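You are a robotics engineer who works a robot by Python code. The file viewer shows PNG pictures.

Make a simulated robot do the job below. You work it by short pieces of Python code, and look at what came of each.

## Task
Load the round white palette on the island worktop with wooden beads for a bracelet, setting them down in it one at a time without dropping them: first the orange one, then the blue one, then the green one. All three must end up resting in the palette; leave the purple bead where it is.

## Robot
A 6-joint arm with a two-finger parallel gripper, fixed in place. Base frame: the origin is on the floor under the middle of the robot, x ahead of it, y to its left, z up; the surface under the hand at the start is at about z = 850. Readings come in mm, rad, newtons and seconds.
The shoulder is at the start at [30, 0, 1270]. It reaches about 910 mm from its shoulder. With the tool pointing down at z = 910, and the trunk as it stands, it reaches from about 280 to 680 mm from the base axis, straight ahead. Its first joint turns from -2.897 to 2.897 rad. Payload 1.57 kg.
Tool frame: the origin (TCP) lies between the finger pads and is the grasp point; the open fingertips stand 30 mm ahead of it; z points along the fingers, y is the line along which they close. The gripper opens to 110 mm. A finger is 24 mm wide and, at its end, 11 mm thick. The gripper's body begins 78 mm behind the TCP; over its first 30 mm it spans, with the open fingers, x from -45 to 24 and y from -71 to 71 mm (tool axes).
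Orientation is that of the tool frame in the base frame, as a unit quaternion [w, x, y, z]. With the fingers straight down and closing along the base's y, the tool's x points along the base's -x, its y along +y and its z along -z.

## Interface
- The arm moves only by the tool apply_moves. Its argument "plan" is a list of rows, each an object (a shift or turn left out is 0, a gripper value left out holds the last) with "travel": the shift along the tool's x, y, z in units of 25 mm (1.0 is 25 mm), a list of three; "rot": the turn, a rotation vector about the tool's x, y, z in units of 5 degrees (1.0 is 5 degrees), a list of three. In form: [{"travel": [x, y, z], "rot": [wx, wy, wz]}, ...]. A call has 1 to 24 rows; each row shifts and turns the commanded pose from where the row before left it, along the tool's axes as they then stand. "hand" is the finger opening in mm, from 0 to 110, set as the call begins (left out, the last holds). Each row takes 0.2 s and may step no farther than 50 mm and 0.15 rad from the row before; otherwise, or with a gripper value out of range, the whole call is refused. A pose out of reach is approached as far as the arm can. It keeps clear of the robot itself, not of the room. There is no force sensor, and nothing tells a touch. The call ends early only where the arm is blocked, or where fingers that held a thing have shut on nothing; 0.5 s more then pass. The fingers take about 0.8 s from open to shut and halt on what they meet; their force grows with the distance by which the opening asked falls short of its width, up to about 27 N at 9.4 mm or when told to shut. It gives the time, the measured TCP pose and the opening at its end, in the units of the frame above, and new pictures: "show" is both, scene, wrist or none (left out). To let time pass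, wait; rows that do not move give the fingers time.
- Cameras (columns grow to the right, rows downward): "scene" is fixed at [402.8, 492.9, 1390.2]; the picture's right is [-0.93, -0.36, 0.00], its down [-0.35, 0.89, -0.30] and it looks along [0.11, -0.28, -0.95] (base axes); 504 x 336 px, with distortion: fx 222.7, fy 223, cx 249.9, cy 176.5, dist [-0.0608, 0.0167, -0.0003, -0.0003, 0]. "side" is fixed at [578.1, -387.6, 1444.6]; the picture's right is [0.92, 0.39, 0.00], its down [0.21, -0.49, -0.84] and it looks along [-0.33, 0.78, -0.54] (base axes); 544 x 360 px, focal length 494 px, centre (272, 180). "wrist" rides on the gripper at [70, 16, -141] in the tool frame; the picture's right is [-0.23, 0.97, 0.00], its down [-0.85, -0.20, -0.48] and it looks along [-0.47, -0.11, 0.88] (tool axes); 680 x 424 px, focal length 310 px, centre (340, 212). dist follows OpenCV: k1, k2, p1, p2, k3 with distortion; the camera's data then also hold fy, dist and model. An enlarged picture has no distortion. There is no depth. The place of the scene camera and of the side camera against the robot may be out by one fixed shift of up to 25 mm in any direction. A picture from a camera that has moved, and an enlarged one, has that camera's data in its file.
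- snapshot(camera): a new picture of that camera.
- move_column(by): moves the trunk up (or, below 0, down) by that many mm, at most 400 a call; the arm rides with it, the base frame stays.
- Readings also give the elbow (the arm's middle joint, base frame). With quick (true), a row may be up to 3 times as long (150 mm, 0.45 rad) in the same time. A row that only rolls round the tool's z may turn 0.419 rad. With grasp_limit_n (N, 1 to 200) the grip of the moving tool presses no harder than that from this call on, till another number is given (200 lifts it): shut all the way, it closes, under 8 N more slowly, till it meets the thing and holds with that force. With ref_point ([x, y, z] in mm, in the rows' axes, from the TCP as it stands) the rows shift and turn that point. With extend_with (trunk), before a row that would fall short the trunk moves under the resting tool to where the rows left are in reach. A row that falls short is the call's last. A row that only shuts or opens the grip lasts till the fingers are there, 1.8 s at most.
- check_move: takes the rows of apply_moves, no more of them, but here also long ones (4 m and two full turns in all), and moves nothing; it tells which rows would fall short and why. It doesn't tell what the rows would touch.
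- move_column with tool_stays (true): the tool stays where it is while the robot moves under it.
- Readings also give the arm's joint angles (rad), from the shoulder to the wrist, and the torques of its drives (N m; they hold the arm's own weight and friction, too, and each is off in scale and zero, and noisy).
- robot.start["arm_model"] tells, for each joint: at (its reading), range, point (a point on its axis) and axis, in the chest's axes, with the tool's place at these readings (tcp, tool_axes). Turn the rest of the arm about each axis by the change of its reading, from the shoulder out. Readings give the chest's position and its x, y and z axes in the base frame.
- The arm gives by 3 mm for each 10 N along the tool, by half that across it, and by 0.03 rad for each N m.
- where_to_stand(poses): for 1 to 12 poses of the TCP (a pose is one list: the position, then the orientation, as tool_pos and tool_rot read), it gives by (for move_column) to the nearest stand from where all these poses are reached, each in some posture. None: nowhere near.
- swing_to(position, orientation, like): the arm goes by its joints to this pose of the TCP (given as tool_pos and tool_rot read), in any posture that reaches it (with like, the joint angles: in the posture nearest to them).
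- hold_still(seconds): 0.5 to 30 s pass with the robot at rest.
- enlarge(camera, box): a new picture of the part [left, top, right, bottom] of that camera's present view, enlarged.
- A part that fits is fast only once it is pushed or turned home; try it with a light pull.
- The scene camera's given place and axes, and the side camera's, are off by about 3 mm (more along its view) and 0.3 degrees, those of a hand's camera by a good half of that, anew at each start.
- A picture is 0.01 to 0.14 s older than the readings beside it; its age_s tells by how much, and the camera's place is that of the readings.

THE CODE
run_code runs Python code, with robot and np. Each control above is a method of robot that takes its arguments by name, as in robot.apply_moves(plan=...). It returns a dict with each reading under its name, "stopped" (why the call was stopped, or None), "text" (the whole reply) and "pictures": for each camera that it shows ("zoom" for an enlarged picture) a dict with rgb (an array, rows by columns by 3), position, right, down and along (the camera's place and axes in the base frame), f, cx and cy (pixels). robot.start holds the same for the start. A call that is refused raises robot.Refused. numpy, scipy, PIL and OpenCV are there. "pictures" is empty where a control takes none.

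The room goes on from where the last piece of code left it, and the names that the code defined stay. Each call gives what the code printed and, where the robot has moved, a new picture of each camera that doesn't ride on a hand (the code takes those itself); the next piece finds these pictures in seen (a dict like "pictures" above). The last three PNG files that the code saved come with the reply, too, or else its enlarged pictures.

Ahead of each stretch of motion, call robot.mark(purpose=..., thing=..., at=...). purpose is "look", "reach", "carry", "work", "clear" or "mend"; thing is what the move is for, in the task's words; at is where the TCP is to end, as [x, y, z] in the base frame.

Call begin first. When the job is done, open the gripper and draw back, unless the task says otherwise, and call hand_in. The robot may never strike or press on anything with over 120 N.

Request:
begin()

```text
The code runs in /workdir/runs/start0.
clock: 0.0
tool_pos: [224.9, 413.4, 1083.0]
tool_rot: [-0.001, 0.001, 1.0, 0.0]
width: 110.0
joint angles: [-1.129, 0.574, 0.0, 1.833, -0.223, 0.853, 0.906]
joint torques: [1.17, -15.76, -0.17, -4.86, -0.09, 0.12, -0.04]
elbow: [122.7, 193.4, 1536.4]
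trunk travel left (down, up): [-263.0, 327.0]
chest position: [-1.5, 0.9, 1270.0]
chest axes: [[1.0, -0.0002, 0.0002], [0.0002, 1.0, -0.0003], [-0.0002, 0.0003, 1.0]]
at 0 s; pictures: scene, side
```

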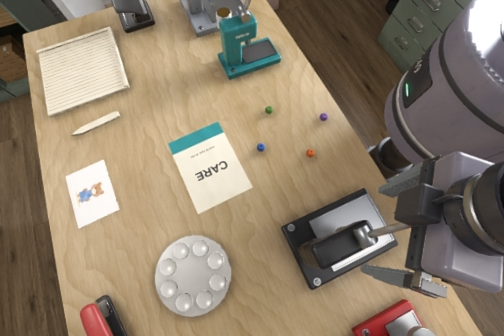

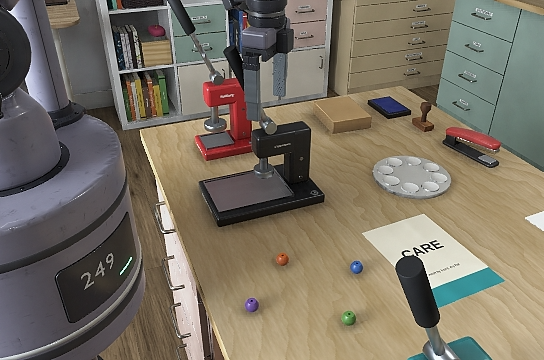

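```python
print(robot.start.keys())
for k,v in robot.start.items():
    if k!='pictures': print(k,v)
for k,v in robot.start['pictures'].items():
    print(k,{a:b for a,b in v.items() if a!='rgb'})
z1=robot.enlarge(camera='scene',box=[245,90,345,170])
z2=robot.enlarge(camera='side',box=[230,235,380,335])
z3=robot.enlarge(camera='scene',box=[140,225,245,325])
for z in (z1,z2,z3):
    v=z['pictures']['zoom']; print(v['rgb'].shape,{a:b for a,b in v.items() if a!='rgb'})
```

```text
dict_keys(['stopped', 'text', 'clock', 'tool_pos', 'tool_rot', 'width', 'joint angles', 'joint torques', 'elbow', 'trunk travel left (down, up)', 'chest position', 'chest axes', 'pictures', 'arm_model'])
stopped None
text clock: 0.0
tool_pos: [224.9, 413.4, 1083.0]
tool_rot: [-0.001, 0.001, 1.0, 0.0]
width: 110.0
joint angles: [-1.129, 0.574, 0.0, 1.833, -0.223, 0.853, 0.906]
joint torques: [1.17, -15.76, -0.17, -4.86, -0.09, 0.12, -0.04]
elbow: [122.7, 193.4, 1536.4]
trunk travel left (down, up): [-263.0, 327.0]
chest position: [-1.5, 0.9, 1270.0]
chest axes: [[1.0, -0.0002, 0.0002], [0.0002, 1.0, -0.0003], [-0.0002, 0.0003, 1.0]]
clock 0.0
tool_pos [224.9, 413.4, 1083.0]
tool_rot [-0.001, 0.001, 1.0, 0.0]
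width 110.0
joint angles [-1.129, 0.574, 0.0, 1.833, -0.223, 0.853, 0.906]
joint torques [1.17, -15.76, -0.17, -4.86, -0.09, 0.12, -0.04]
elbow [122.7, 193.4, 1536.4]
trunk travel left (down, up) [-263.0, 327.0]
chest position [-1.5, 0.9, 1270.0]
chest axes [[1.0, -0.0002, 0.0002], [0.0002, 1.0, -0.0003], [-0.0002, 0.0003, 1.0]]
arm_model {'at': [-1.12923, 0.57474, 0.0, 1.83312, -0.22375, 0.85416, 0.90548], 'range': [[-2.86234, 2.86234], [-1.46608, 2.05949], [0.0, 0.0], [0.03491, 2.56563], [-2.86234, 2.86234], [-2.86234, 2.86234], [-3.00197, 3.00197]], 'point': [[30.1, -0.3, -161.9], [30.2, -0.4, 0.0], [54.1, 50.2, 86.4], [123.0, 195.9, 268.3], [163.6, 281.8, 217.4], [225.2, 412.3, 57.5], [225.2, 412.3, -12.5]], 'axis': [[-0.0002, 0.0003, -1.0], [-0.9041, 0.4273, 0.0003], [0.0, 0.0, 0.0], [-0.9041, 0.4273, 0.0003], [0.286, 0.6056, -0.7426], [-0.6813, 0.5348, -0.4998], [-0.0003, 0.0003, -1.0]], 'slides': [False, False, False, False, False, False, False], 'tcp': [225.2, 412.4, -185.5], 'tool_axes': [[-1.0, 0.0002, 0.0003], [0.0002, 1.0, 0.0003], [-0.0003, 0.0003, -1.0]]}
scene {'position': array([ 402.8,  492.9, 1390.2]), 'right': array([-0.9316, -0.3635,  0.    ]), 'down': array([-0.3464,  0.8876, -0.3036]), 'along': array([ 0.1104, -0.2828, -0.9528]), 'f': 222.7, 'cx': 249.9, 'cy': 176.5, 'fy': 223.0, 'dist': array([-0.0608,  0.0167, -0.0003, -0.0003,  0.    ]), 'model': 'radial', 'age_s': 0.122}
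wrist {'position': array([ 155.7,  428.7, 1224.3]), 'right': array([2.268e-01, 9.739e-01, 6.000e-04]), 'down': array([ 0.8554, -0.1995,  0.478 ]), 'along': array([ 0.4656, -0.1079, -0.8783]), 'f': 310.4, 'cx': 340.0, 'cy': 212.0, 'age_s': 0.045}
side {'position': array([ 578.1, -387.6, 1444.6]), 'right': array([0.9192, 0.3938, 0.    ]), 'down': array([ 0.2116, -0.494 , -0.8433]), 'along': array([-0.3321,  0.7752, -0.5375]), 'f': 494.5, 'cx': 272.0, 'cy': 180.0, 'age_s': 0.104}
(332, 504, 3) {'position': array([ 402.8,  492.9, 1390.2]), 'right': array([-0.9316, -0.3635,  0.    ]), 'down': array([-0.3464,  0.8876, -0.3036]), 'along': array([ 0.1104, -0.2828, -0.9528]), 'f': 906.3, 'cx': 64.6, 'cy': 358.0, 'age_s': 0.122}
(360, 544, 3) {'position': array([ 578.1, -387.6, 1444.6]), 'right': array([0.9192, 0.3938, 0.    ]), 'down': array([ 0.2116, -0.494 , -0.8433]), 'along': array([-0.3321,  0.7752, -0.5375]), 'f': 1780.4, 'cx': 153.2, 'cy': -198.0, 'age_s': 0.104}
(332, 504, 3) {'position': array([ 402.8,  492.9, 1390.2]), 'right': array([-0.9316, -0.3635,  0.    ]), 'down': array([-0.3464,  0.8876, -0.3036]), 'along': array([ 0.1104, -0.2828, -0.9528]), 'f': 701.9, 'cx': 439.1, 'cy': -153.2, 'age_s': 0.122}
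at 0 s; pictures: 002_zoom.png, 003_zoom.png, 004_zoom.png
```

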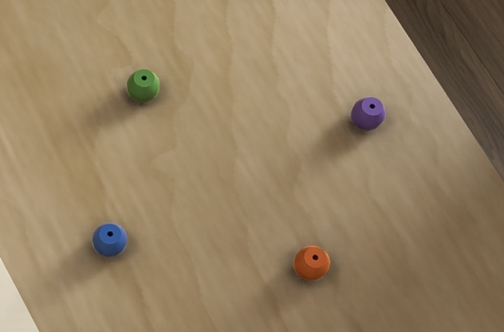

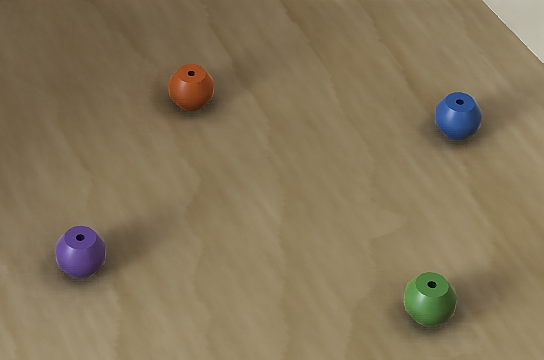

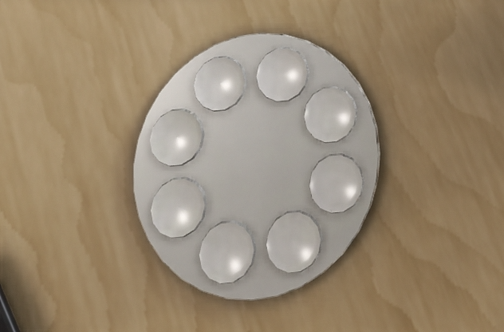

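```python
from PIL import Image
import cv2
from scipy.spatial.transform import Rotation as R
def ray(p,u,v):
    if 'dist' in p:
        K=np.array([[p['f'],0,p['cx']],[0,p['fy'],p['cy']],[0,0,1]])
        x,y=cv2.undistortPoints(np.array([[[u,v]]],float),K,np.array(p['dist']))[0,0]
    else: x,y=(u-p['cx'])/p['f'],(v-p['cy'])/p['f']
    d=x*np.array(p['right'])+y*np.array(p['down'])+np.array(p['along'])
    return np.array(p['position'],float),d/np.linalg.norm(d)
def tri(*rs):
    A=np.zeros((3,3));b=np.zeros(3)
    for o,d in rs:
        M=np.eye(3)-np.outer(d,d);A+=M;b+=M@o
    x=np.linalg.solve(A,b)
    return x,[np.linalg.norm(np.cross(x-o,d)) for o,d in rs]
def onz(p,u,v,z):
    o,d=ray(p,u,v);return o+d*(z-o[2])/d[2]
def proj(p,X):
    d=np.array(X)-p['position'];zz=d@p['along']
    return np.array([p['cx']+p['f']*(d@p['right'])/zz,p['cy']+p['f']*(d@p['down'])/zz])
np.set_printoptions(precision=2,suppress=True)
A=z1['pictures']['zoom'];B=z2['pictures']['zoom'];C=z3['pictures']['zoom']
for n,a,b,a2,b2 in [('orange',(315,257.5),(191,73),(312,263),(191,87)),('blue',(110,234),(459.5,102),(110,240),(458,116)),('green',(144,78),(431.5,284.5),(143,85),(430,299)),('purple',(372,106),(80,237),(368,113),(80.5,252))]:
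    print(n,tri(ray(A,*a),ray(B,*b)),tri(ray(A,*a2),ray(B,*b2)))
D=robot.enlarge(camera='side',box=[365,145,460,208])['pictures']['zoom']
Image.fromarray(D['rgb']).resize((1088,720),Image.LANCZOS).save('d.png')
W0=robot.snapshot(camera='wrist')['pictures']['wrist']
Image.fromarray(W0['rgb']).resize((1360,848),Image.LANCZOS).save('w.png')
E=robot.enlarge(camera='side',box=[160,0,400,240])['pictures']['zoom']
Image.fromarray(E['rgb']).resize((1088,720),Image.LANCZOS).save('e.png')
```

```text
orange (array([339.49, 220.96, 872.48]), [np.float64(2.185851057708793), np.float64(2.1858510577088532)]) (array([339.4 , 220.79, 863.77]), [np.float64(1.9292913037284134), np.float64(1.929291303728492)])
blue (array([463.79, 252.47, 872.47]), [np.float64(2.1831508130357116), np.float64(2.183150813035785)]) (array([463.65, 252.38, 863.7 ]), [np.float64(1.9261129368193761), np.float64(1.9261129368194088)])
green (array([482.42, 137.68, 872.65]), [np.float64(2.238865818164983), np.float64(2.2388658181650056)]) (array([482.55, 137.36, 864.27]), [np.float64(2.20333671969092), np.float64(2.203336719691007)])
purple (array([335.64, 103.15, 872.85]), [np.float64(2.0971428548391335), np.float64(2.0971428548390763)]) (array([335.71, 102.82, 864.11]), [np.float64(1.97935872525641), np.float64(1.9793587252563434)])
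at 0 s; pictures: d.png, w.png, e.png
```

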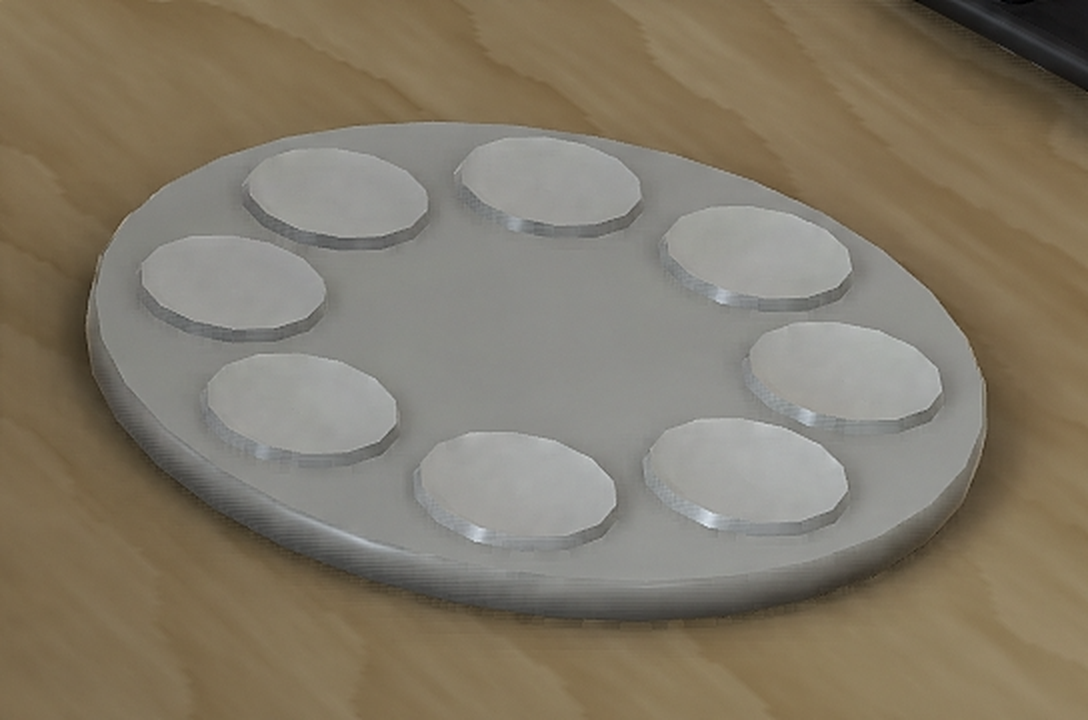

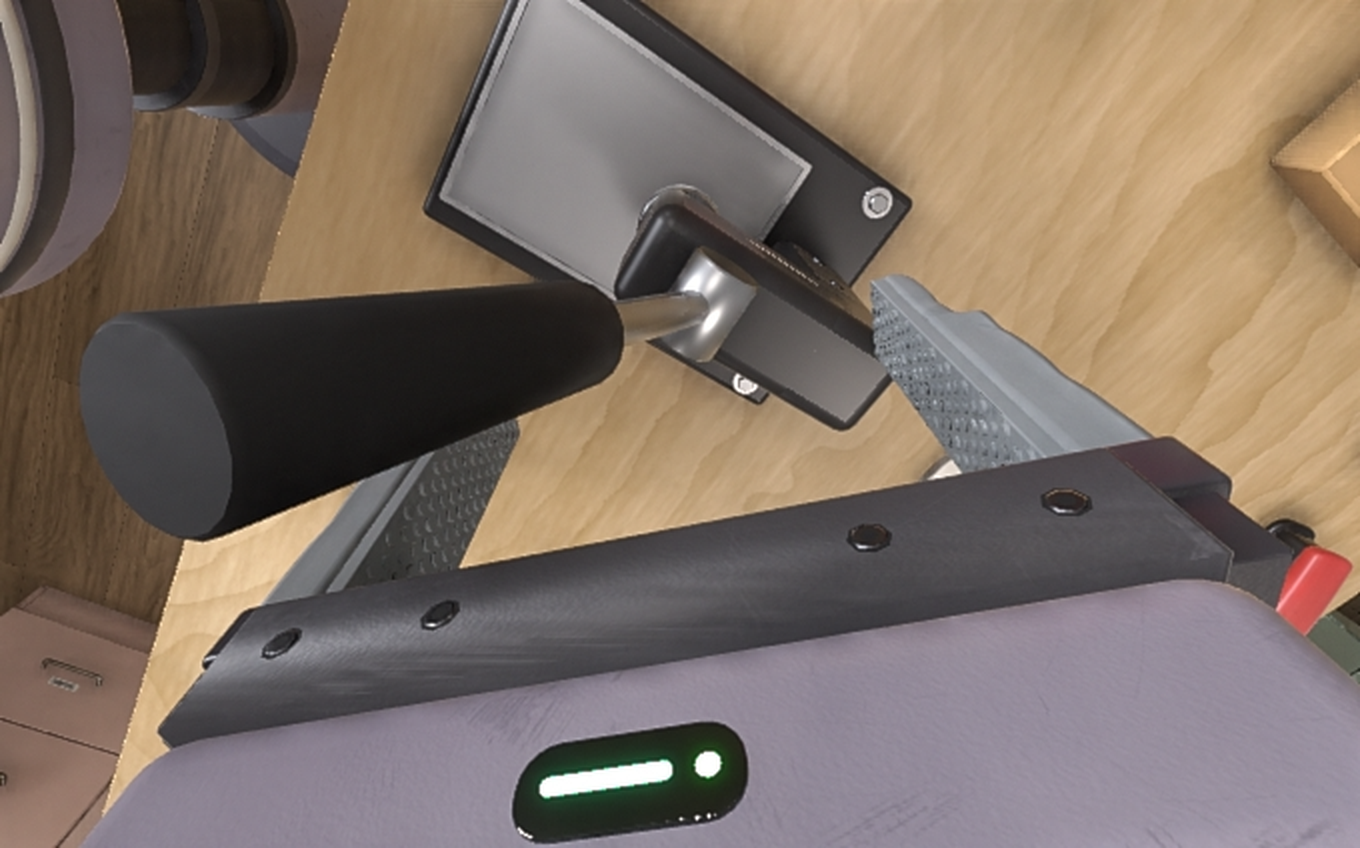

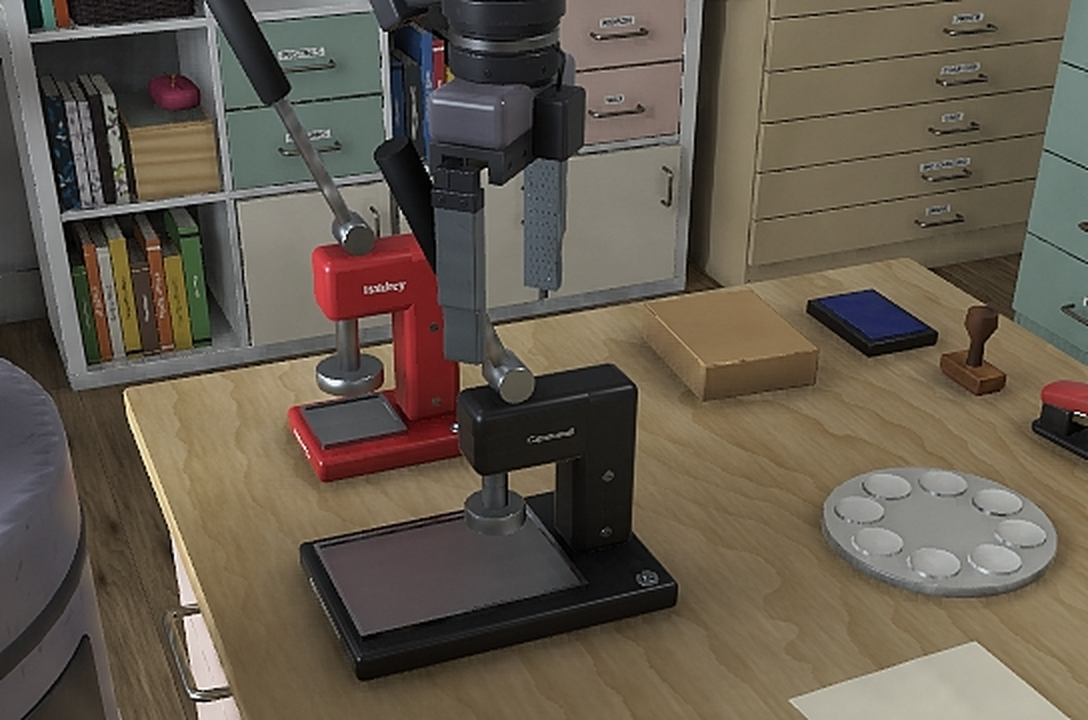

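```python
F=robot.enlarge(camera='side',box=[200,20,350,150])['pictures']['zoom']
Image.fromarray(F['rgb']).resize((1088,720),Image.LANCZOS).save('f.png')
G=robot.enlarge(camera='scene',box=[300,150,504,310])['pictures']['zoom']
Image.fromarray(G['rgb']).resize((1008,664),Image.LANCZOS).save('g.png')
S=robot.snapshot(camera='scene')['pictures']['scene']
Image.fromarray(S['rgb']).resize((1512,1008),Image.LANCZOS).save('s.png')
for v in (F,G,W0): print(v['rgb'].shape,{a:b for a,b in v.items() if a!='rgb'})
```

```text
(360, 544, 3) {'position': array([ 578.1, -387.6, 1444.6]), 'right': array([0.92, 0.39, 0.  ]), 'down': array([ 0.21, -0.49, -0.84]), 'along': array([-0.33,  0.78, -0.54]), 'f': 1369.5, 'cx': 263.7, 'cy': 443.1, 'age_s': 0.104}
(332, 504, 3) {'position': array([ 402.8,  492.9, 1390.2]), 'right': array([-0.93, -0.36,  0.  ]), 'down': array([-0.35,  0.89, -0.3 ]), 'along': array([ 0.11, -0.28, -0.95]), 'f': 436.3, 'cx': -53.1, 'cy': 54.5, 'age_s': 0.122}
(424, 680, 3) {'position': array([ 155.7,  428.7, 1224.3]), 'right': array([0.23, 0.97, 0.  ]), 'down': array([ 0.86, -0.2 ,  0.48]), 'along': array([ 0.47, -0.11, -0.88]), 'f': 310.4, 'cx': 340.0, 'cy': 212.0, 'age_s': 0.045}
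at 0 s; pictures: f.png, g.png, s.png
```

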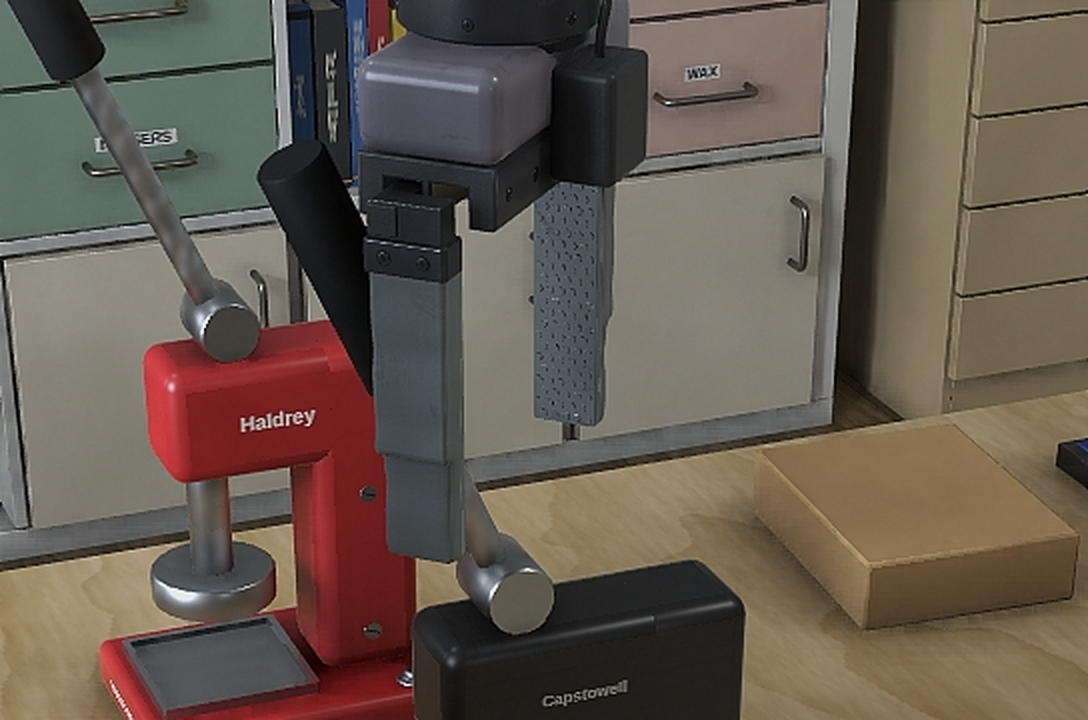

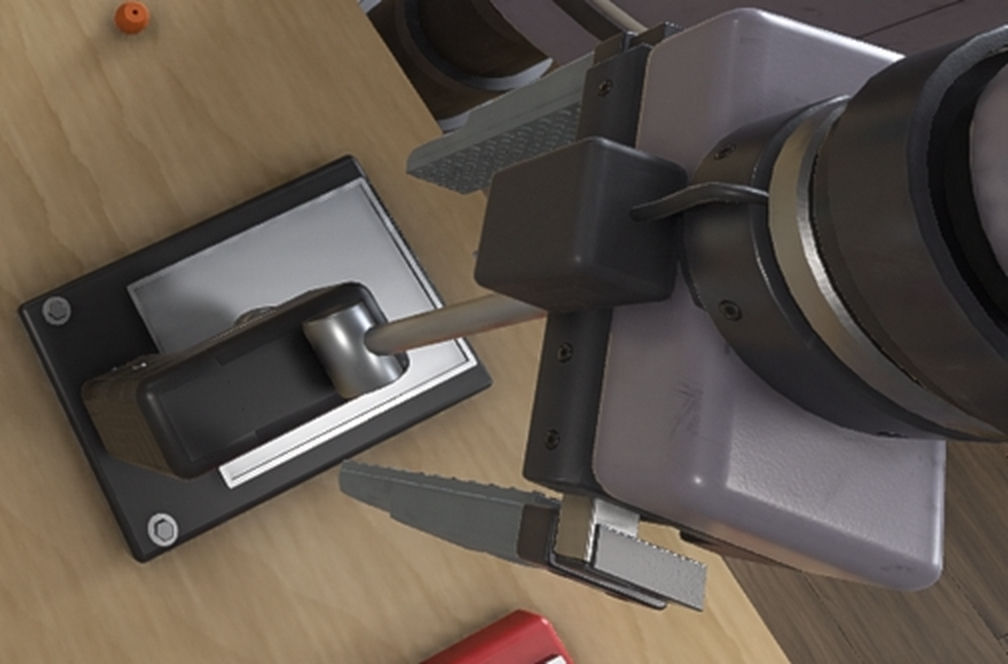

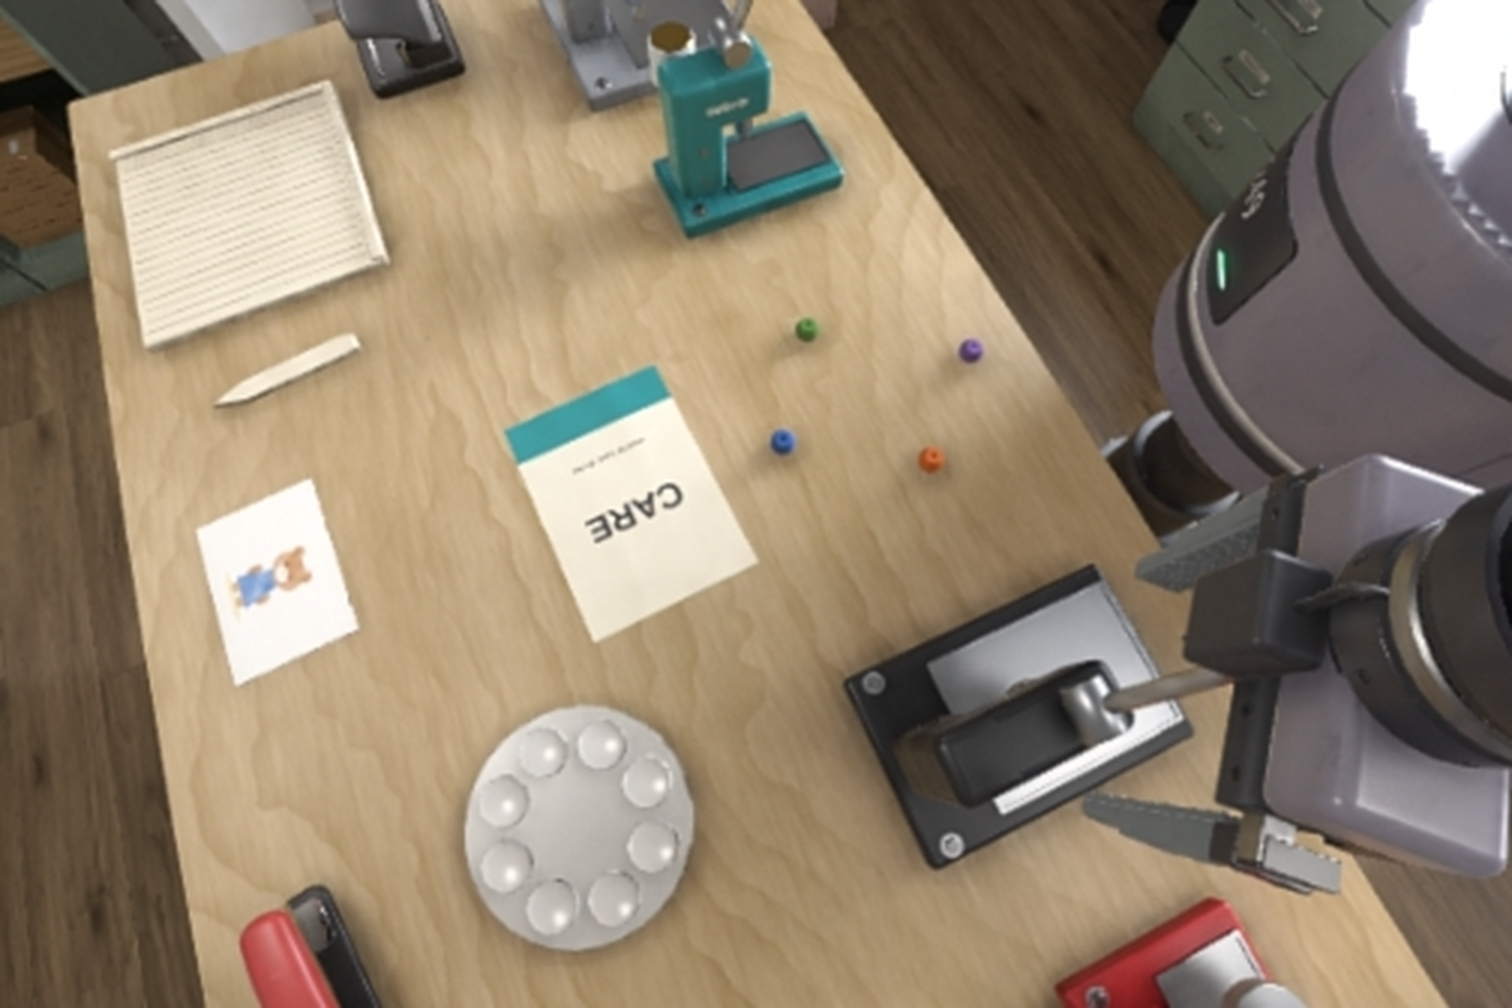

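```python
T=np.array([224.9,413.4,1053.0])
for nm,P in (('F',F),('G',G)):
    for dy in (55,66,-55,-66):
        print(nm,dy,[2*proj(P,T+[dx,dy,0]) for dx in (-12,12)])
h=lambda *a:tuple(np.array(a)/2)
print('tip y+ inner +x',tri(ray(F,*h(593,425)),ray(G,*h(342,462))),T+[12,55,0])
print('tip y- outer +x',tri(ray(F,*h(448,562)),ray(G,*h(410,153))),T+[12,-66,0])
# bolts
b1=tri(ray(E,*h(647,578)),ray(G,*h(57,310)));print('bolt -y',b1,2*proj(W0,b1[0]),'seen (745,383)')
b2=onz(G,*h(163,529),b1[0][2]);print('bolt +y',b2,2*proj(W0,b2),'seen (877,202)')
print('lever end',tri(ray(F,*h(291,161)),ray(W0,*h(157,428))))
print('lever root',tri(ray(F,*h(487,557)),ray(G,*h(372,341))),tri(ray(F,*h(487,557)),ray(W0,*h(697,307))))
print('press top corner',tri(ray(F,*h(740,605)),ray(G,*h(143,385))))
# wells
wC={'a':(282,73),'b':(331,113),'c':(336,183),'d':(294,241),'e':(226,252),'f':(178,207),'g':(176,137),'h':(219,82)}
wD={'a':(303,403),'b':(233,283),'c':(337,194),'d':(550,182),'e':(758,252),'f':(845,372),'g':(748,469),'h':(517,483)}
for k in wC: print(k,tri(ray(C,*wC[k]),ray(D,*h(*wD[k]))))
```

```text
F 55 [array([531.26, 418.65]), array([592.48, 428.97])]
F 66 [array([543.04, 407.8 ]), array([603.84, 417.94])]
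F -55 [array([401.24, 538.39]), array([467.11, 550.74])]
F -66 [array([386.89, 551.61]), array([453.26, 564.19])]
G 55 [array([421.53, 524.81]), array([354.06, 497.85])]
G 66 [array([415.45, 557.08]), array([347.35, 529.56])]
G -55 [array([476.13, 234.78]), array([414.39, 212.53])]
G -66 [array([481.04, 208.69]), array([419.82, 186.84])]
tip y+ inner +x (array([ 243.34,  458.34, 1058.2 ]), [np.float64(2.3663512023766544), np.float64(2.3663512023766646)]) [ 236.9  468.4 1053. ]
tip y- outer +x (array([ 242.67,  336.47, 1058.1 ]), [np.float64(2.7096896528252334), np.float64(2.7096896528251166)]) [ 236.9  347.4 1053. ]
bolt -y (array([328.88, 419.2 , 878.04]), [np.float64(2.007354613958999), np.float64(2.0073546139592175)]) [727.98 399.09] seen (745,383)
bolt +y [242.6  507.94 878.04] [858.6  226.35] seen (877,202)
lever end (array([ 172.04,  371.63, 1171.01]), [np.float64(0.8394438427721236), np.float64(0.8394438427722217)])
lever root (array([ 225.97,  405.41, 1026.1 ]), [np.float64(3.1246984599895424), np.float64(3.1246984599897343)]) (array([ 219.1 ,  418.63, 1021.28]), [np.float64(1.8922923574680388), np.float64(1.8922923574681394)])
press top corner (array([ 302.64,  453.3 , 1001.58]), [np.float64(1.8609868418437465), np.float64(1.8609868418437896)])
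a (array([482.21, 528.14, 885.72]), [np.float64(20.37201718936555), np.float64(20.372017189365515)])
b (array([452.11, 542.09, 894.48]), [np.float64(7.695059499304286), np.float64(7.695059499304337)])
c (array([447.66, 583.6 , 890.35]), [np.float64(7.961696383747819), np.float64(7.961696383747789)])
d (array([471.53, 630.45, 873.25]), [np.float64(18.995499150573945), np.float64(18.995499150573913)])
e (array([513.21, 660.07, 848.97]), [np.float64(17.690369573027173), np.float64(17.690369573027134)])
f (array([547.3 , 648.18, 835.93]), [np.float64(4.8692178544792135), np.float64(4.869217854479288)])
g (array([550.45, 600.72, 845.38]), [np.float64(12.0439933267638), np.float64(12.043993326763614)])
h (array([522.28, 550.21, 867.16]), [np.float64(22.549169812169332), np.float64(22.549169812169335)])
at 0 s; pictures: none, as the robot has not moved
```

```python
ks=list(wC)
SH=np.array([-6,10.5,-5.0])
wells={}
for i,k in enumerate(ks):
    x,e=tri(ray(C,*wC[k]),ray(D,*h(*wD[ks[i-1]])));wells[k]=x+SH;print(k,x+SH,e)
print(np.mean(list(wells.values()),0))
beads={'orange':np.array([339.5,220.9,863.8])+SH,'blue':np.array([463.7,252.4,863.7])+SH,'green':np.array([482.5,137.5,864.2])+SH,'purple':np.array([335.7,103,864.1])+SH}
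print(beads)
# sizes
for n,w in (('orange',46),('blue',47),('green',52)):
    print(n,w*((beads[n]-SH-B['position'])@B['along'])/B['f'])
print('well dia',100*((wells['a']-SH-D['position'])@D['along'])/D['f'],'pal',450*((np.mean(list(wells.values()),0)-SH-D['position'])@D['along'])/D['f'])
# table height by the card's corners
SD=robot.start['pictures']['side']
print('card',tri(ray(S,757/3,562/3),ray(SD,362,233)),tri(ray(S,596/3,641/3),ray(SD,424,213.5)))
q=[0,0,1,0]
for p in [beads['orange'],beads['blue'],beads['green'],wells['a'],wells['b'],wells['c'],wells['h']]:
    print(p,robot.where_to_stand(poses=[[p[0],p[1],883]+q])['text'])
print(robot.where_to_stand(poses=[[p[0],p[1],z]+q for p in [beads['orange'],beads['blue'],beads['green'],wells['a'],wells['b'],wells['c']] for z in (883,960)]))
```

```text
a [498.04 545.06 862.64] [np.float64(1.8570037661093803), np.float64(1.85700376610917)]
b [455.38 556.84 862.5 ] [np.float64(1.3972257188091906), np.float64(1.3972257188091632)]
c [433.86 596.29 861.9 ] [np.float64(1.717559143290409), np.float64(1.7175591432905022)]
d [445.67 638.4  862.24] [np.float64(1.644700106355036), np.float64(1.6447001063550333)]
e [484.51 660.47 862.3 ] [np.float64(1.8911596754531976), np.float64(1.8911596754530768)]
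f [526.84 648.08 862.7 ] [np.float64(1.5318917910989813), np.float64(1.5318917910988867)]
g [548.62 609.88 862.18] [np.float64(1.6050391817407004), np.float64(1.6050391817407683)]
h [536.78 566.65 862.9 ] [np.float64(1.8717788485785412), np.float64(1.8717788485783888)]
[491.21 602.71 862.42]
{'orange': array([333.5, 231.4, 858.8]), 'blue': array([457.7, 262.9, 858.7]), 'green': array([476.5, 148. , 859.2]), 'purple': array([329.7, 113.5, 859.1])}
orange 22.30055041563693
blue 22.342528381262632
green 21.927716558076835
well dia 37.13974932261191 pal 174.62479590948286
card (array([446.81, 357.84, 855.47]), [np.float64(2.1180364618838627), np.float64(2.118036461883877)]) (array([544.16, 466.07, 856.61]), [np.float64(0.9526547692569663), np.float64(0.952654769257036)])
[333.5 231.4 858.8] by: 0.0
[457.7 262.9 858.7] by: 0.0
[476.5 148.  859.2] by: 0.0
[498.04 545.06 862.64] by: None
[455.38 556.84 862.5 ] by: None
[433.86 596.29 861.9 ] by: None
[536.78 566.65 862.9 ] by: None
{'stopped': None, 'text': 'by: None', 'by': None, 'pictures': {}}
at 0 s; pictures: scene, side
```

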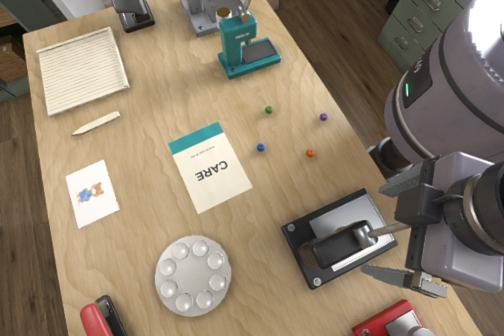

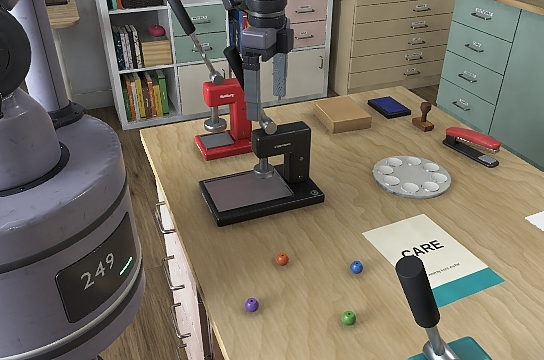

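```python
from scipy.optimize import least_squares
AM=robot.start['arm_model']
def fk(q,chest=np.array([-0.3,1.0,1268.5])):
    Rm=np.eye(3);t=np.zeros(3);pts=[]
    for i in range(7):
        p=np.array(AM['point'][i]);a=np.array(AM['axis'][i]);pts.append(Rm@p+t+chest)
        if np.linalg.norm(a)<.5: continue
        Ri=R.from_rotvec(a/np.linalg.norm(a)*(q[i]-AM['at'][i])).as_matrix()
        t=t+Rm@(p-Ri@p);Rm=Rm@Ri
    return Rm@np.array(AM['tcp'])+t+chest,Rm@np.array(AM['tool_axes']).T,pts
idx=[0,1,3,4,5,6];lo=np.array(AM['range'])[idx,0];hi=np.array(AM['range'])[idx,1]
def ik(p,Rt,q0=None,dz=0):
    q0=np.array(AM['at'] if q0 is None else q0,float);ch=np.array([-0.3,1.0,1268.5+dz])
    def f(x):
        q=np.zeros(7);q[idx]=x;P,Q,_=fk(q,ch)
        return np.r_[P-p,300*R.from_matrix(Q@Rt.T).as_rotvec()]
    s=least_squares(f,np.clip(q0[idx],lo+1e-4,hi-1e-4),bounds=(lo,hi));q=np.zeros(7);q[idx]=s.x
    return q,np.linalg.norm(s.fun),fk(q,ch)[2]
def ori(az,lean):
    return (R.from_euler('z',az,degrees=True)*R.from_euler('y',-lean,degrees=True)).as_matrix()@np.diag([-1.,1,-1])
def quat(Rm):
    x,y,z,w=R.from_matrix(Rm).as_quat();return [w,x,y,z]
def rmat(q): return R.from_quat([q[1],q[2],q[3],q[0]]).as_matrix()
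def segd(p,a,b):
    t=np.clip((p-a)@(b-a)/((b-a)@(b-a)),0,1);return np.linalg.norm(a+t*(b-a)-p)
LE=np.array([170,375,1169.])
off=np.array([4,0,26.5])
for lean in (14,16,18,20):
  Rt=ori(53,lean)
  for k in 'abc':
    for z in (868,900):
        p=np.r_[wells[k][:2],z]-Rt@off
        q,e,pts=ik(p,Rt)
        print(lean,k,z,q,round(e,1),'elbow',pts[3],'d',round(min(segd(LE,pts[1],pts[3]),segd(LE,pts[3],pts[5]))),robot.where_to_stand(poses=[list(p)+quat(Rt)])['by'])
Rt=ori(53,18)
for n in ('orange','blue','green'):
    for z in (0,60):
        p=beads[n]+[0,0,z]-Rt@off;q,e,pts=ik(p,Rt);print(n,p,q,round(e,1),pts[5],robot.where_to_stand(poses=[list(p)+quat(Rt)])['by'])
for uv in [(845,683),(1092,565),(1193,730),(935,868)]: print(onz(S,uv[0]/3,uv[1]/3,875)+SH)
for uv in [(935,735),(965,805),(1100,660)]: print(onz(S,uv[0]/3,uv[1]/3,1003)+SH)
```

```text
14 a 868 [-0.85  1.67  0.    0.22 -0.3   1.16 -0.4 ] 5.8 elbow [ 251.53  255.29 1196.91] d 141 None
14 a 900 [-0.85  1.63  0.    0.22 -0.32  1.23 -0.42] 1.0 elbow [ 253.56  257.61 1213.39] d 145 None
14 b 868 [-0.92  1.51  0.    0.57 -0.25  0.95 -0.26] 0.0 elbow [ 239.59  274.33 1253.7 ] d 133 None
14 b 900 [-0.92  1.42  0.    0.67 -0.25  0.95 -0.26] 0.0 elbow [ 239.54  274.25 1285.46] d 149 None
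14 c 868 [-0.98  1.67  0.    0.22 -0.33  1.16 -0.26] 7.1 elbow [ 218.1   280.92 1196.94] d 94 None
14 c 900 [-0.98  1.63  0.    0.22 -0.36  1.23 -0.28] 2.3 elbow [ 219.81  283.48 1213.4 ] d 99 None
16 a 868 [-0.85  1.62  0.    0.34 -0.26  1.05 -0.37] 0.0 elbow [ 254.06  257.65 1215.67] d 145 None
16 a 900 [-0.85  1.49  0.    0.52 -0.24  1.   -0.35] 0.0 elbow [ 256.68  260.64 1260.57] d 161 None
16 b 868 [-0.92  1.46  0.    0.7  -0.21  0.83 -0.23] 0.0 elbow [ 239.81  274.54 1271.84] d 139 None
16 b 900 [-0.92  1.37  0.    0.77 -0.22  0.84 -0.23] 0.0 elbow [ 238.9   273.35 1300.82] d 154 -100.0
16 c 868 [-0.98  1.68  0.    0.22 -0.33  1.13 -0.24] 0.2 elbow [ 217.72  280.83 1195.56] d 93 None
16 c 900 [-0.98  1.5   0.    0.48 -0.29  1.02 -0.21] 0.0 elbow [ 221.92  287.08 1255.03] d 115 None
18 a 868 [-0.85  1.52  0.    0.56 -0.2   0.87 -0.32] 0.0 elbow [ 256.63  260.05 1248.74] d 154 None
18 a 900 [-0.85  1.43  0.    0.66 -0.19  0.87 -0.32] 0.0 elbow [ 256.85  260.29 1281.5 ] d 168 None
18 b 868 [-0.92  1.42  0.    0.79 -0.18  0.72 -0.2 ] 0.0 elbow [ 239.61  274.21 1285.21] d 142 -100.0
18 b 900 [-0.92  1.34  0.    0.86 -0.19  0.74 -0.2 ] 0.0 elbow [ 238.12  272.25 1312.88] d 158 -100.0
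18 c 868 [-0.98  1.54  0.    0.53 -0.26  0.89 -0.16] 0.0 elbow [ 221.37  286.73 1244.11] d 106 None
18 c 900 [-0.98  1.44  0.    0.63 -0.26  0.88 -0.16] 0.0 elbow [ 221.78  287.33 1277.93] d 125 None
20 a 868 [-0.85  1.47  0.    0.68 -0.15  0.74 -0.3 ] 0.0 elbow [ 257.27  260.24 1266.35] d 159 None
20 a 900 [-0.85  1.38  0.    0.76 -0.15  0.75 -0.3 ] 0.0 elbow [ 256.55  259.41 1296.15] d 173 -100.0
20 b 868 [-0.92  1.39  0.    0.87 -0.15  0.62 -0.17] 0.0 elbow [ 239.24  273.64 1295.78] d 145 -100.0
20 b 900 [-0.92  1.31  0.    0.93 -0.16  0.64 -0.18] 0.0 elbow [ 237.29  271.1  1322.72] d 159 -100.0
20 c 868 [-0.98  1.48  0.    0.66 -0.23  0.76 -0.12] 0.0 elbow [ 221.6   287.56 1263.09] d 112 None
20 c 900 [-0.98  1.39  0.    0.74 -0.23  0.76 -0.12] 0.0 elbow [ 221.13  286.85 1293.34] d 130 None
orange [330.86 227.9  885.24] [-0.58  0.96  0.    2.28 -0.14 -0.48  0.03] 0.0 [ 285.66  167.88 1116.33] 0.0
orange [330.86 227.9  945.24] [-0.58  0.76  0.    2.36 -0.28 -0.34  0.11] 0.0 [ 285.66  167.88 1176.33] 0.0
blue [455.06 259.4  885.14] [-0.48  1.03  0.    1.85 -1.32 -0.16  0.97] 0.0 [ 409.85  199.35 1116.22] 0.0
blue [455.06 259.4  945.14] [-0.48  0.87  0.    1.92 -1.97 -0.17  1.64] 0.0 [ 409.86  199.34 1176.22] 0.0
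green [473.86 144.5  885.64] [-0.21  1.01  0.    1.94 -1.3  -0.24  0.73] 0.0 [ 428.65   84.46 1116.72] 0.0
green [473.86 144.5  945.64] [-0.21  0.84  0.    2.   -1.77 -0.24  1.2 ] 0.0 [ 428.65   84.45 1176.72] 0.0
[344.93 437.78 870.  ]
[187.72 277.95 870.  ]
[ 84.83 376.83 870.  ]
[242.62 537.06 870.  ]
[301.27 463.05 998.  ]
[274.93 492.55 998.  ]
[222.45 388.55 998.  ]
at 0 s; pictures: scene, side
```

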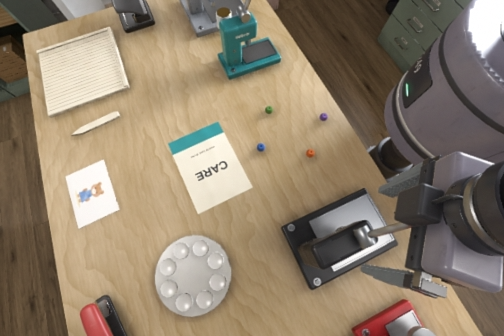

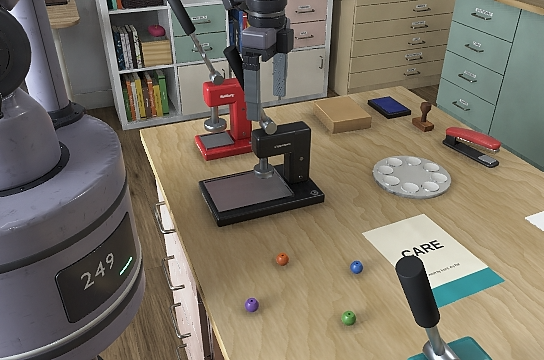

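```python
cmdP=np.array(robot.start['tool_pos'],float);cmdR=rmat(robot.start['tool_rot'])
def rows_for(poses,P=None,Q=None):
    P=cmdP if P is None else P;Q=cmdR if Q is None else Q;out=[]
    for p,r in poses:
        out.append({'travel':[float(x) for x in Q.T@(p-P)/25],'rot':[float(x) for x in np.degrees(R.from_matrix(Q.T@r).as_rotvec())/5]});P,Q=p,r
    return out
azim=lambda p:np.degrees(np.arctan2(p[1]-0.6,p[0]-29.9))
def pose(c,lean,off=off):
    Rt=ori(azim(c),lean);return (np.array(c,float)-Rt@off,Rt)
for k in 'abc':
  for lean in (14,16,17,18,20,22):
    ps=[(np.array([290,380,1090.]),ori(20,0)),pose(beads['orange']+[0,0,100],10),pose(beads['orange'],10),pose(beads['orange']+[0,0,60],10),pose([470,400,920],12),pose(np.r_[wells[k][:2],900],lean),pose(np.r_[wells[k][:2],868],lean)]
    r=robot.check_move(plan=rows_for(ps));print(k,lean,r['text'])
for n in ('orange','blue','green'):
  for lean in (0,5,10,14,18,22):
    print(n,lean,[ik(*pose(beads[n]+[0,0,z],lean))[0] for z in (0,60)])
```

```text
a 14 would fall short: row 7 (row 7: the arm is stretched; short by 29.0 mm and 0.0 rad; the last pose is in reach with the trunk moved by -50.0 mm; with extend_with the robot looks for a place from which the rows are in reach)
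a 16 every row is in reach
a 17 every row is in reach
a 18 every row is in reach
a 20 every row is in reach
a 22 every row is in reach
b 14 every row is in reach
b 16 every row is in reach
b 17 every row is in reach
b 18 every row is in reach
b 20 every row is in reach
b 22 every row is in reach
c 14 would fall short: row 7 (row 7: the arm is stretched; short by 33.0 mm and 0.0 rad; the last pose is in reach with the trunk moved by -50.0 mm; with extend_with the robot looks for a place from which the rows are in reach)
c 16 every row is in reach
c 17 every row is in reach
c 18 every row is in reach
c 20 every row is in reach
c 22 every row is in reach
orange 0 [array([-0.65,  0.96,  0.  ,  2.03, -0.05,  0.17, -0.04]), array([-0.65,  0.79,  0.  ,  2.1 , -0.08,  0.3 , -0.07])]
orange 5 [array([-0.65,  0.94,  0.  ,  2.12,  0.06, -0.01, -0.06]), array([-0.65,  0.76,  0.  ,  2.18, -0.03,  0.13, -0.03])]
orange 10 [array([-0.65,  0.94,  0.  ,  2.19,  0.05, -0.19,  0.05]), array([-0.65,  0.75,  0.  ,  2.26,  0.02, -0.05,  0.01])]
orange 14 [array([-0.65,  0.95,  0.  ,  2.25,  0.09, -0.34,  0.08]), array([-0.65,  0.75,  0.  ,  2.32,  0.05, -0.2 ,  0.05])]
orange 18 [array([-0.65,  0.96,  0.  ,  2.3 ,  0.13, -0.5 ,  0.13]), array([-0.65,  0.76,  0.  ,  2.37,  0.09, -0.35,  0.09])]
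orange 22 [array([-0.65,  0.98,  0.  ,  2.34,  0.17, -0.66,  0.17]), array([-0.65,  0.77,  0.  ,  2.43,  0.13, -0.51,  0.13])]
blue 0 [array([-0.55,  1.11,  0.  ,  1.54, -0.15,  0.57, -0.15]), array([-0.55,  0.96,  0.  ,  1.6 , -0.17,  0.67, -0.17])]
blue 5 [array([-0.55,  1.07,  0.  ,  1.65, -0.1 ,  0.39, -0.1 ]), array([-0.55,  0.92,  0.  ,  1.71, -0.12,  0.49, -0.12])]
blue 10 [array([-0.55,  1.04,  0.  ,  1.74, -0.05,  0.21, -0.05]), array([-0.55,  0.89,  0.  ,  1.81, -0.08,  0.31, -0.08])]
blue 14 [array([-0.55,  1.03,  0.  ,  1.81, -0.02,  0.06, -0.01]), array([-0.55,  0.87,  0.  ,  1.88, -0.04,  0.17, -0.04])]
blue 18 [array([-0.55,  1.02,  0.  ,  1.88,  0.02, -0.09,  0.02]), array([-0.55,  0.86,  0.  ,  1.95, -0.02,  0.02,  0.01])]
blue 22 [array([-0.55,  1.03,  0.  ,  1.94,  0.06, -0.24,  0.06]), array([-0.55,  0.86,  0.  ,  2.01,  0.03, -0.13,  0.03])]
green 0 [array([-0.32,  1.06,  0.  ,  1.68, -0.12,  0.47, -0.12]), array([-0.32,  0.91,  0.  ,  1.74, -0.15,  0.57, -0.14])]
green 5 [array([-0.32,  1.03,  0.  ,  1.78, -0.07,  0.29, -0.07]), array([-0.32,  0.87,  0.  ,  1.84, -0.1 ,  0.39, -0.1 ])]
green 10 [array([-0.32,  1.01,  0.  ,  1.87, -0.03,  0.1 , -0.02]), array([-0.32,  0.85,  0.  ,  1.93, -0.06,  0.22, -0.05])]
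green 14 [array([-0.32,  1.  ,  0.  ,  1.94,  0.02, -0.04,  0.  ]), array([-0.32,  0.83,  0.  ,  2.  , -0.02,  0.07, -0.01])]
green 18 [array([-0.32,  1.  ,  0.  ,  2.  ,  0.05, -0.19,  0.05]), array([-0.32,  0.82,  0.  ,  2.07,  0.02, -0.07,  0.01])]
green 22 [array([-0.32,  1.  ,  0.  ,  2.05,  0.09, -0.34,  0.09]), array([-0.32,  0.82,  0.  ,  2.12,  0.06, -0.22,  0.05])]
at 0 s; pictures: scene, side
```

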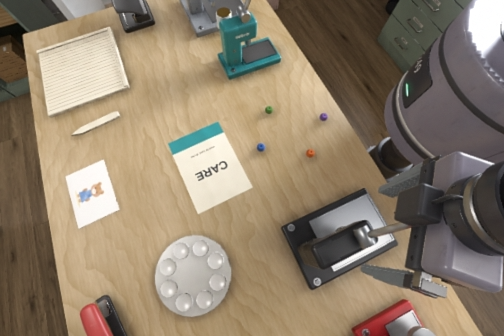

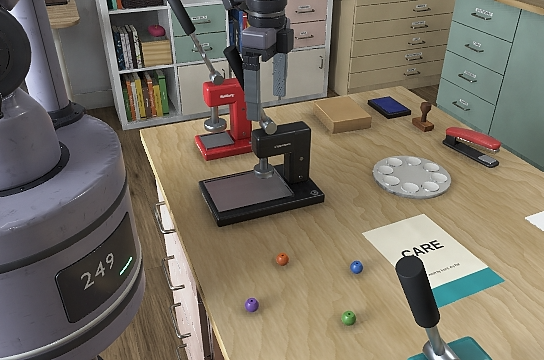

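```python
from scipy.interpolate import BSpline
def orient(c,yaw,lean):
    a=np.radians(azim(c));ax=np.array([np.sin(a),-np.cos(a),0])
    return R.from_rotvec(ax*np.radians(lean)).as_matrix()@ori(yaw,0)
def curve(ctrl,n,ease=True):
    ctrl=np.array(ctrl,float);k=min(3,len(ctrl)-1)
    kn=np.r_[np.zeros(k),np.linspace(0,1,len(ctrl)-k+1),np.ones(k)]
    u=np.linspace(0,1,600);X=BSpline(kn,ctrl,k)(u)
    s=np.r_[0,np.cumsum(np.linalg.norm(np.diff(X[:,:3],axis=0),axis=1))];s/=s[-1]
    t=np.arange(1,n+1)/n
    if ease: t=t*t*(3-2*t)
    return np.array([np.interp(t,s,X[:,j]) for j in range(X.shape[1])]).T
def boxpts(x,y,z,n=6):
    return np.array(np.meshgrid(np.linspace(*x,n),np.linspace(*y,n),np.linspace(*z,n))).reshape(3,-1).T
def gpts(w):
    return np.vstack([boxpts((-12,12),(w/2,w/2+16),(-78,30)),boxpts((-12,12),(-w/2-16,-w/2),(-78,30)),boxpts((-45,24),(-75,75),(-135,-78),9),boxpts((45,95),(-15,47),(-170,-125)),boxpts((-42,42),(-42,42),(-290,-135))])
def clear(p,Rt,w):
    X=p+gpts(w)@Rt.T
    a=np.array([224,419,1009.]);b=LE
    t=np.clip((X-a)@(b-a)/((b-a)@(b-a)),0,1);dl=np.linalg.norm(a+t[:,None]*(b-a)-X,axis=1).min()-12
    u=np.array([.725,.689,0]);v=np.array([-.689,.725,0]);c=np.array([248,440,925.])
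    L=np.abs(np.c_[(X-c)@u,(X-c)@v,X[:,2]-c[2]])-[60,22,77];db=np.linalg.norm(np.maximum(L,0),axis=1).min()
    return round(dl),round(db),round(X[:,2].min()-850)
c0=cmdP+cmdR@off;o=beads['orange'];print(c0)
def back(c,lean,d): return np.array(c)-d*ori(azim(c),lean)[:,2]
hov=back(o,14,75)
X=curve([[*c0,0,0],[280,408,1062,0,0],[305,340,1062,3,0],[315,255,1020,28,7],[*hov,azim(o),14]],16)
ps=[]
for x in X:
    Rt=orient(x[:3],x[3],x[4]);ps.append((x[:3]-Rt@off,Rt))
q=None
print(clear(cmdP,cmdR,110))
for (p,Rt),rw in zip(ps,rows_for(ps)):
    q,e,pts=ik(p,Rt,q);print(p,q,round(e,1),clear(p,Rt,110),round(25*np.linalg.norm(rw['travel'])),round(5*np.linalg.norm(rw['rot']),1))
print(robot.check_move(plan=rows_for(ps))['text'])
```

```text
[ 220.85  413.41 1056.51]
(15, 51, 203)
[ 228.16  413.07 1083.31] [-1.12  0.58  0.    1.83 -0.23  0.86  0.9 ] 0.0 (18, 51, 203) 3 0.2
[ 237.49  411.7  1084.16] [-1.1   0.58  0.    1.82 -0.23  0.87  0.88] 0.0 (27, 52, 204) 9 0.0
[ 251.69  408.13 1085.35] [-1.07  0.59  0.    1.8  -0.23  0.88  0.84] 0.0 (33, 53, 205) 15 0.1
[ 268.89  400.13 1086.44] [-1.03  0.59  0.    1.79 -0.23  0.88  0.79] 0.0 (32, 54, 206) 19 0.4
[ 285.42  385.01 1086.41] [-0.98  0.58  0.    1.81 -0.23  0.87  0.73] 0.0 (35, 55, 206) 22 1.2
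[ 297.18  363.06 1083.98] [-0.94  0.55  0.    1.87 -0.21  0.82  0.65] 0.0 (37, 53, 203) 25 2.5
[ 304.27  337.72 1078.61] [-0.89  0.52  0.    1.95 -0.19  0.74  0.55] 0.0 (34, 54, 197) 27 4.0
[ 309.11  311.8  1069.93] [-0.84  0.5   0.    2.04 -0.16  0.64  0.44] 0.0 (47, 60, 187) 28 5.4
[ 312.42  287.72 1056.52] [-0.79  0.49  0.    2.13 -0.13  0.51  0.33] 0.0 (75, 68, 173) 28 6.0
[ 314.48  267.38 1038.96] [-0.75  0.5   0.    2.21 -0.09  0.36  0.24] 0.0 (85, 78, 155) 27 5.6
[ 315.68  251.32 1019.52] [-0.72  0.53  0.    2.28 -0.05  0.21  0.17] 0.0 (99, 90, 136) 25 4.7
[ 316.36  239.09 1000.46] [-0.69  0.57  0.    2.33 -0.02  0.07  0.12] 0.0 (111, 101, 117) 23 3.7
[316.73 230.1  983.54] [-0.67  0.62  0.    2.36  0.01 -0.05  0.09] 0.0 (119, 109, 101) 19 2.8
[316.92 223.88 970.13] [-0.66  0.66  0.    2.38  0.04 -0.14  0.07] 0.0 (124, 114, 88) 15 2.0
[317.01 220.16 961.37] [-0.65  0.69  0.    2.39  0.05 -0.2   0.06] 0.0 (127, 117, 79) 10 1.2
[317.04 218.89 958.25] [-0.65  0.7   0.    2.39  0.06 -0.22  0.05] 0.0 (127, 118, 76) 3 0.4
every row is in reach
at 0 s; pictures: scene, side
```

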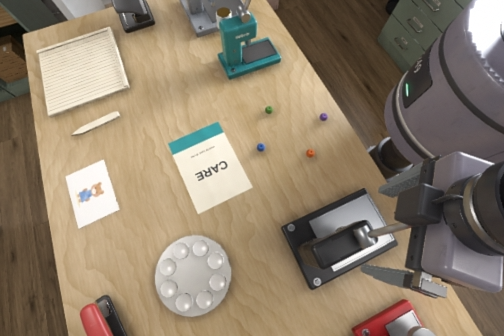

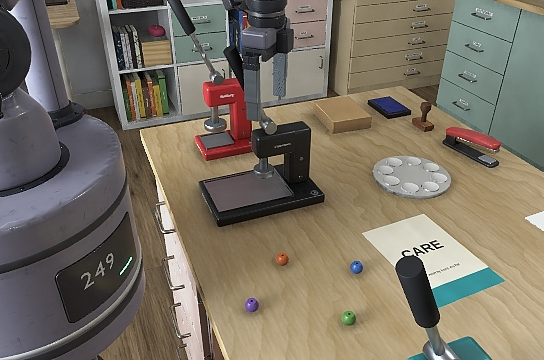

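```python
def go(ps,**kw):
    global cmdP,cmdR,last
    r=robot.apply_moves(plan=rows_for(ps),**kw);cmdP,cmdR=ps[-1];last=r
    print(r['text']);print('err',np.array(r['tool_pos'])-cmdP,np.degrees(R.from_matrix(rmat(r['tool_rot'])@cmdR.T).as_rotvec()))
    return r
def save(p,name,s=2):
    im=Image.fromarray(p['rgb']);im.resize((im.width*s,im.height*s),Image.LANCZOS).save(name)
robot.mark(purpose='reach',thing='orange bead',at=[float(x) for x in pose(o,14)[0]])
r=go(ps,show='wrist');W1=r['pictures']['wrist'];save(W1,'w1.png')
print({n:2*proj(W1,b) for n,b in beads.items()})
```

```text
clock: 3.7
tool_pos: [318.2, 218.5, 958.9]
tool_rot: [0.114, -0.316, 0.941, 0.039]
width: 110.0
joint angles: [-0.648, 0.696, 0.0, 2.382, 0.04, -0.208, 0.063]
joint torques: [0.59, -14.1, -0.26, -1.17, 0.06, -0.21, 0.0]
elbow: [230.0, 149.8, 1508.9]
joints allow a turn about the tool's z of: [2.967, -2.967]
trunk travel left (down, up): [-263.0, 327.0]
chest position: [-1.2, 0.4, 1270.0]
chest axes: [[1.0, 0.0, -0.0001], [0.0, 1.0, 0.0001], [0.0001, -0.0001, 1.0]]
err [ 1.16 -0.39  0.65] [-0.03  0.17 -0.11]
{'orange': array([680.44, 278.31]), 'blue': array([638.1 , 492.66]), 'green': array([406.4 , 461.55]), 'purple': array([364.24, 146.96])}
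at 4 s; pictures: scene, side, w1.png
```

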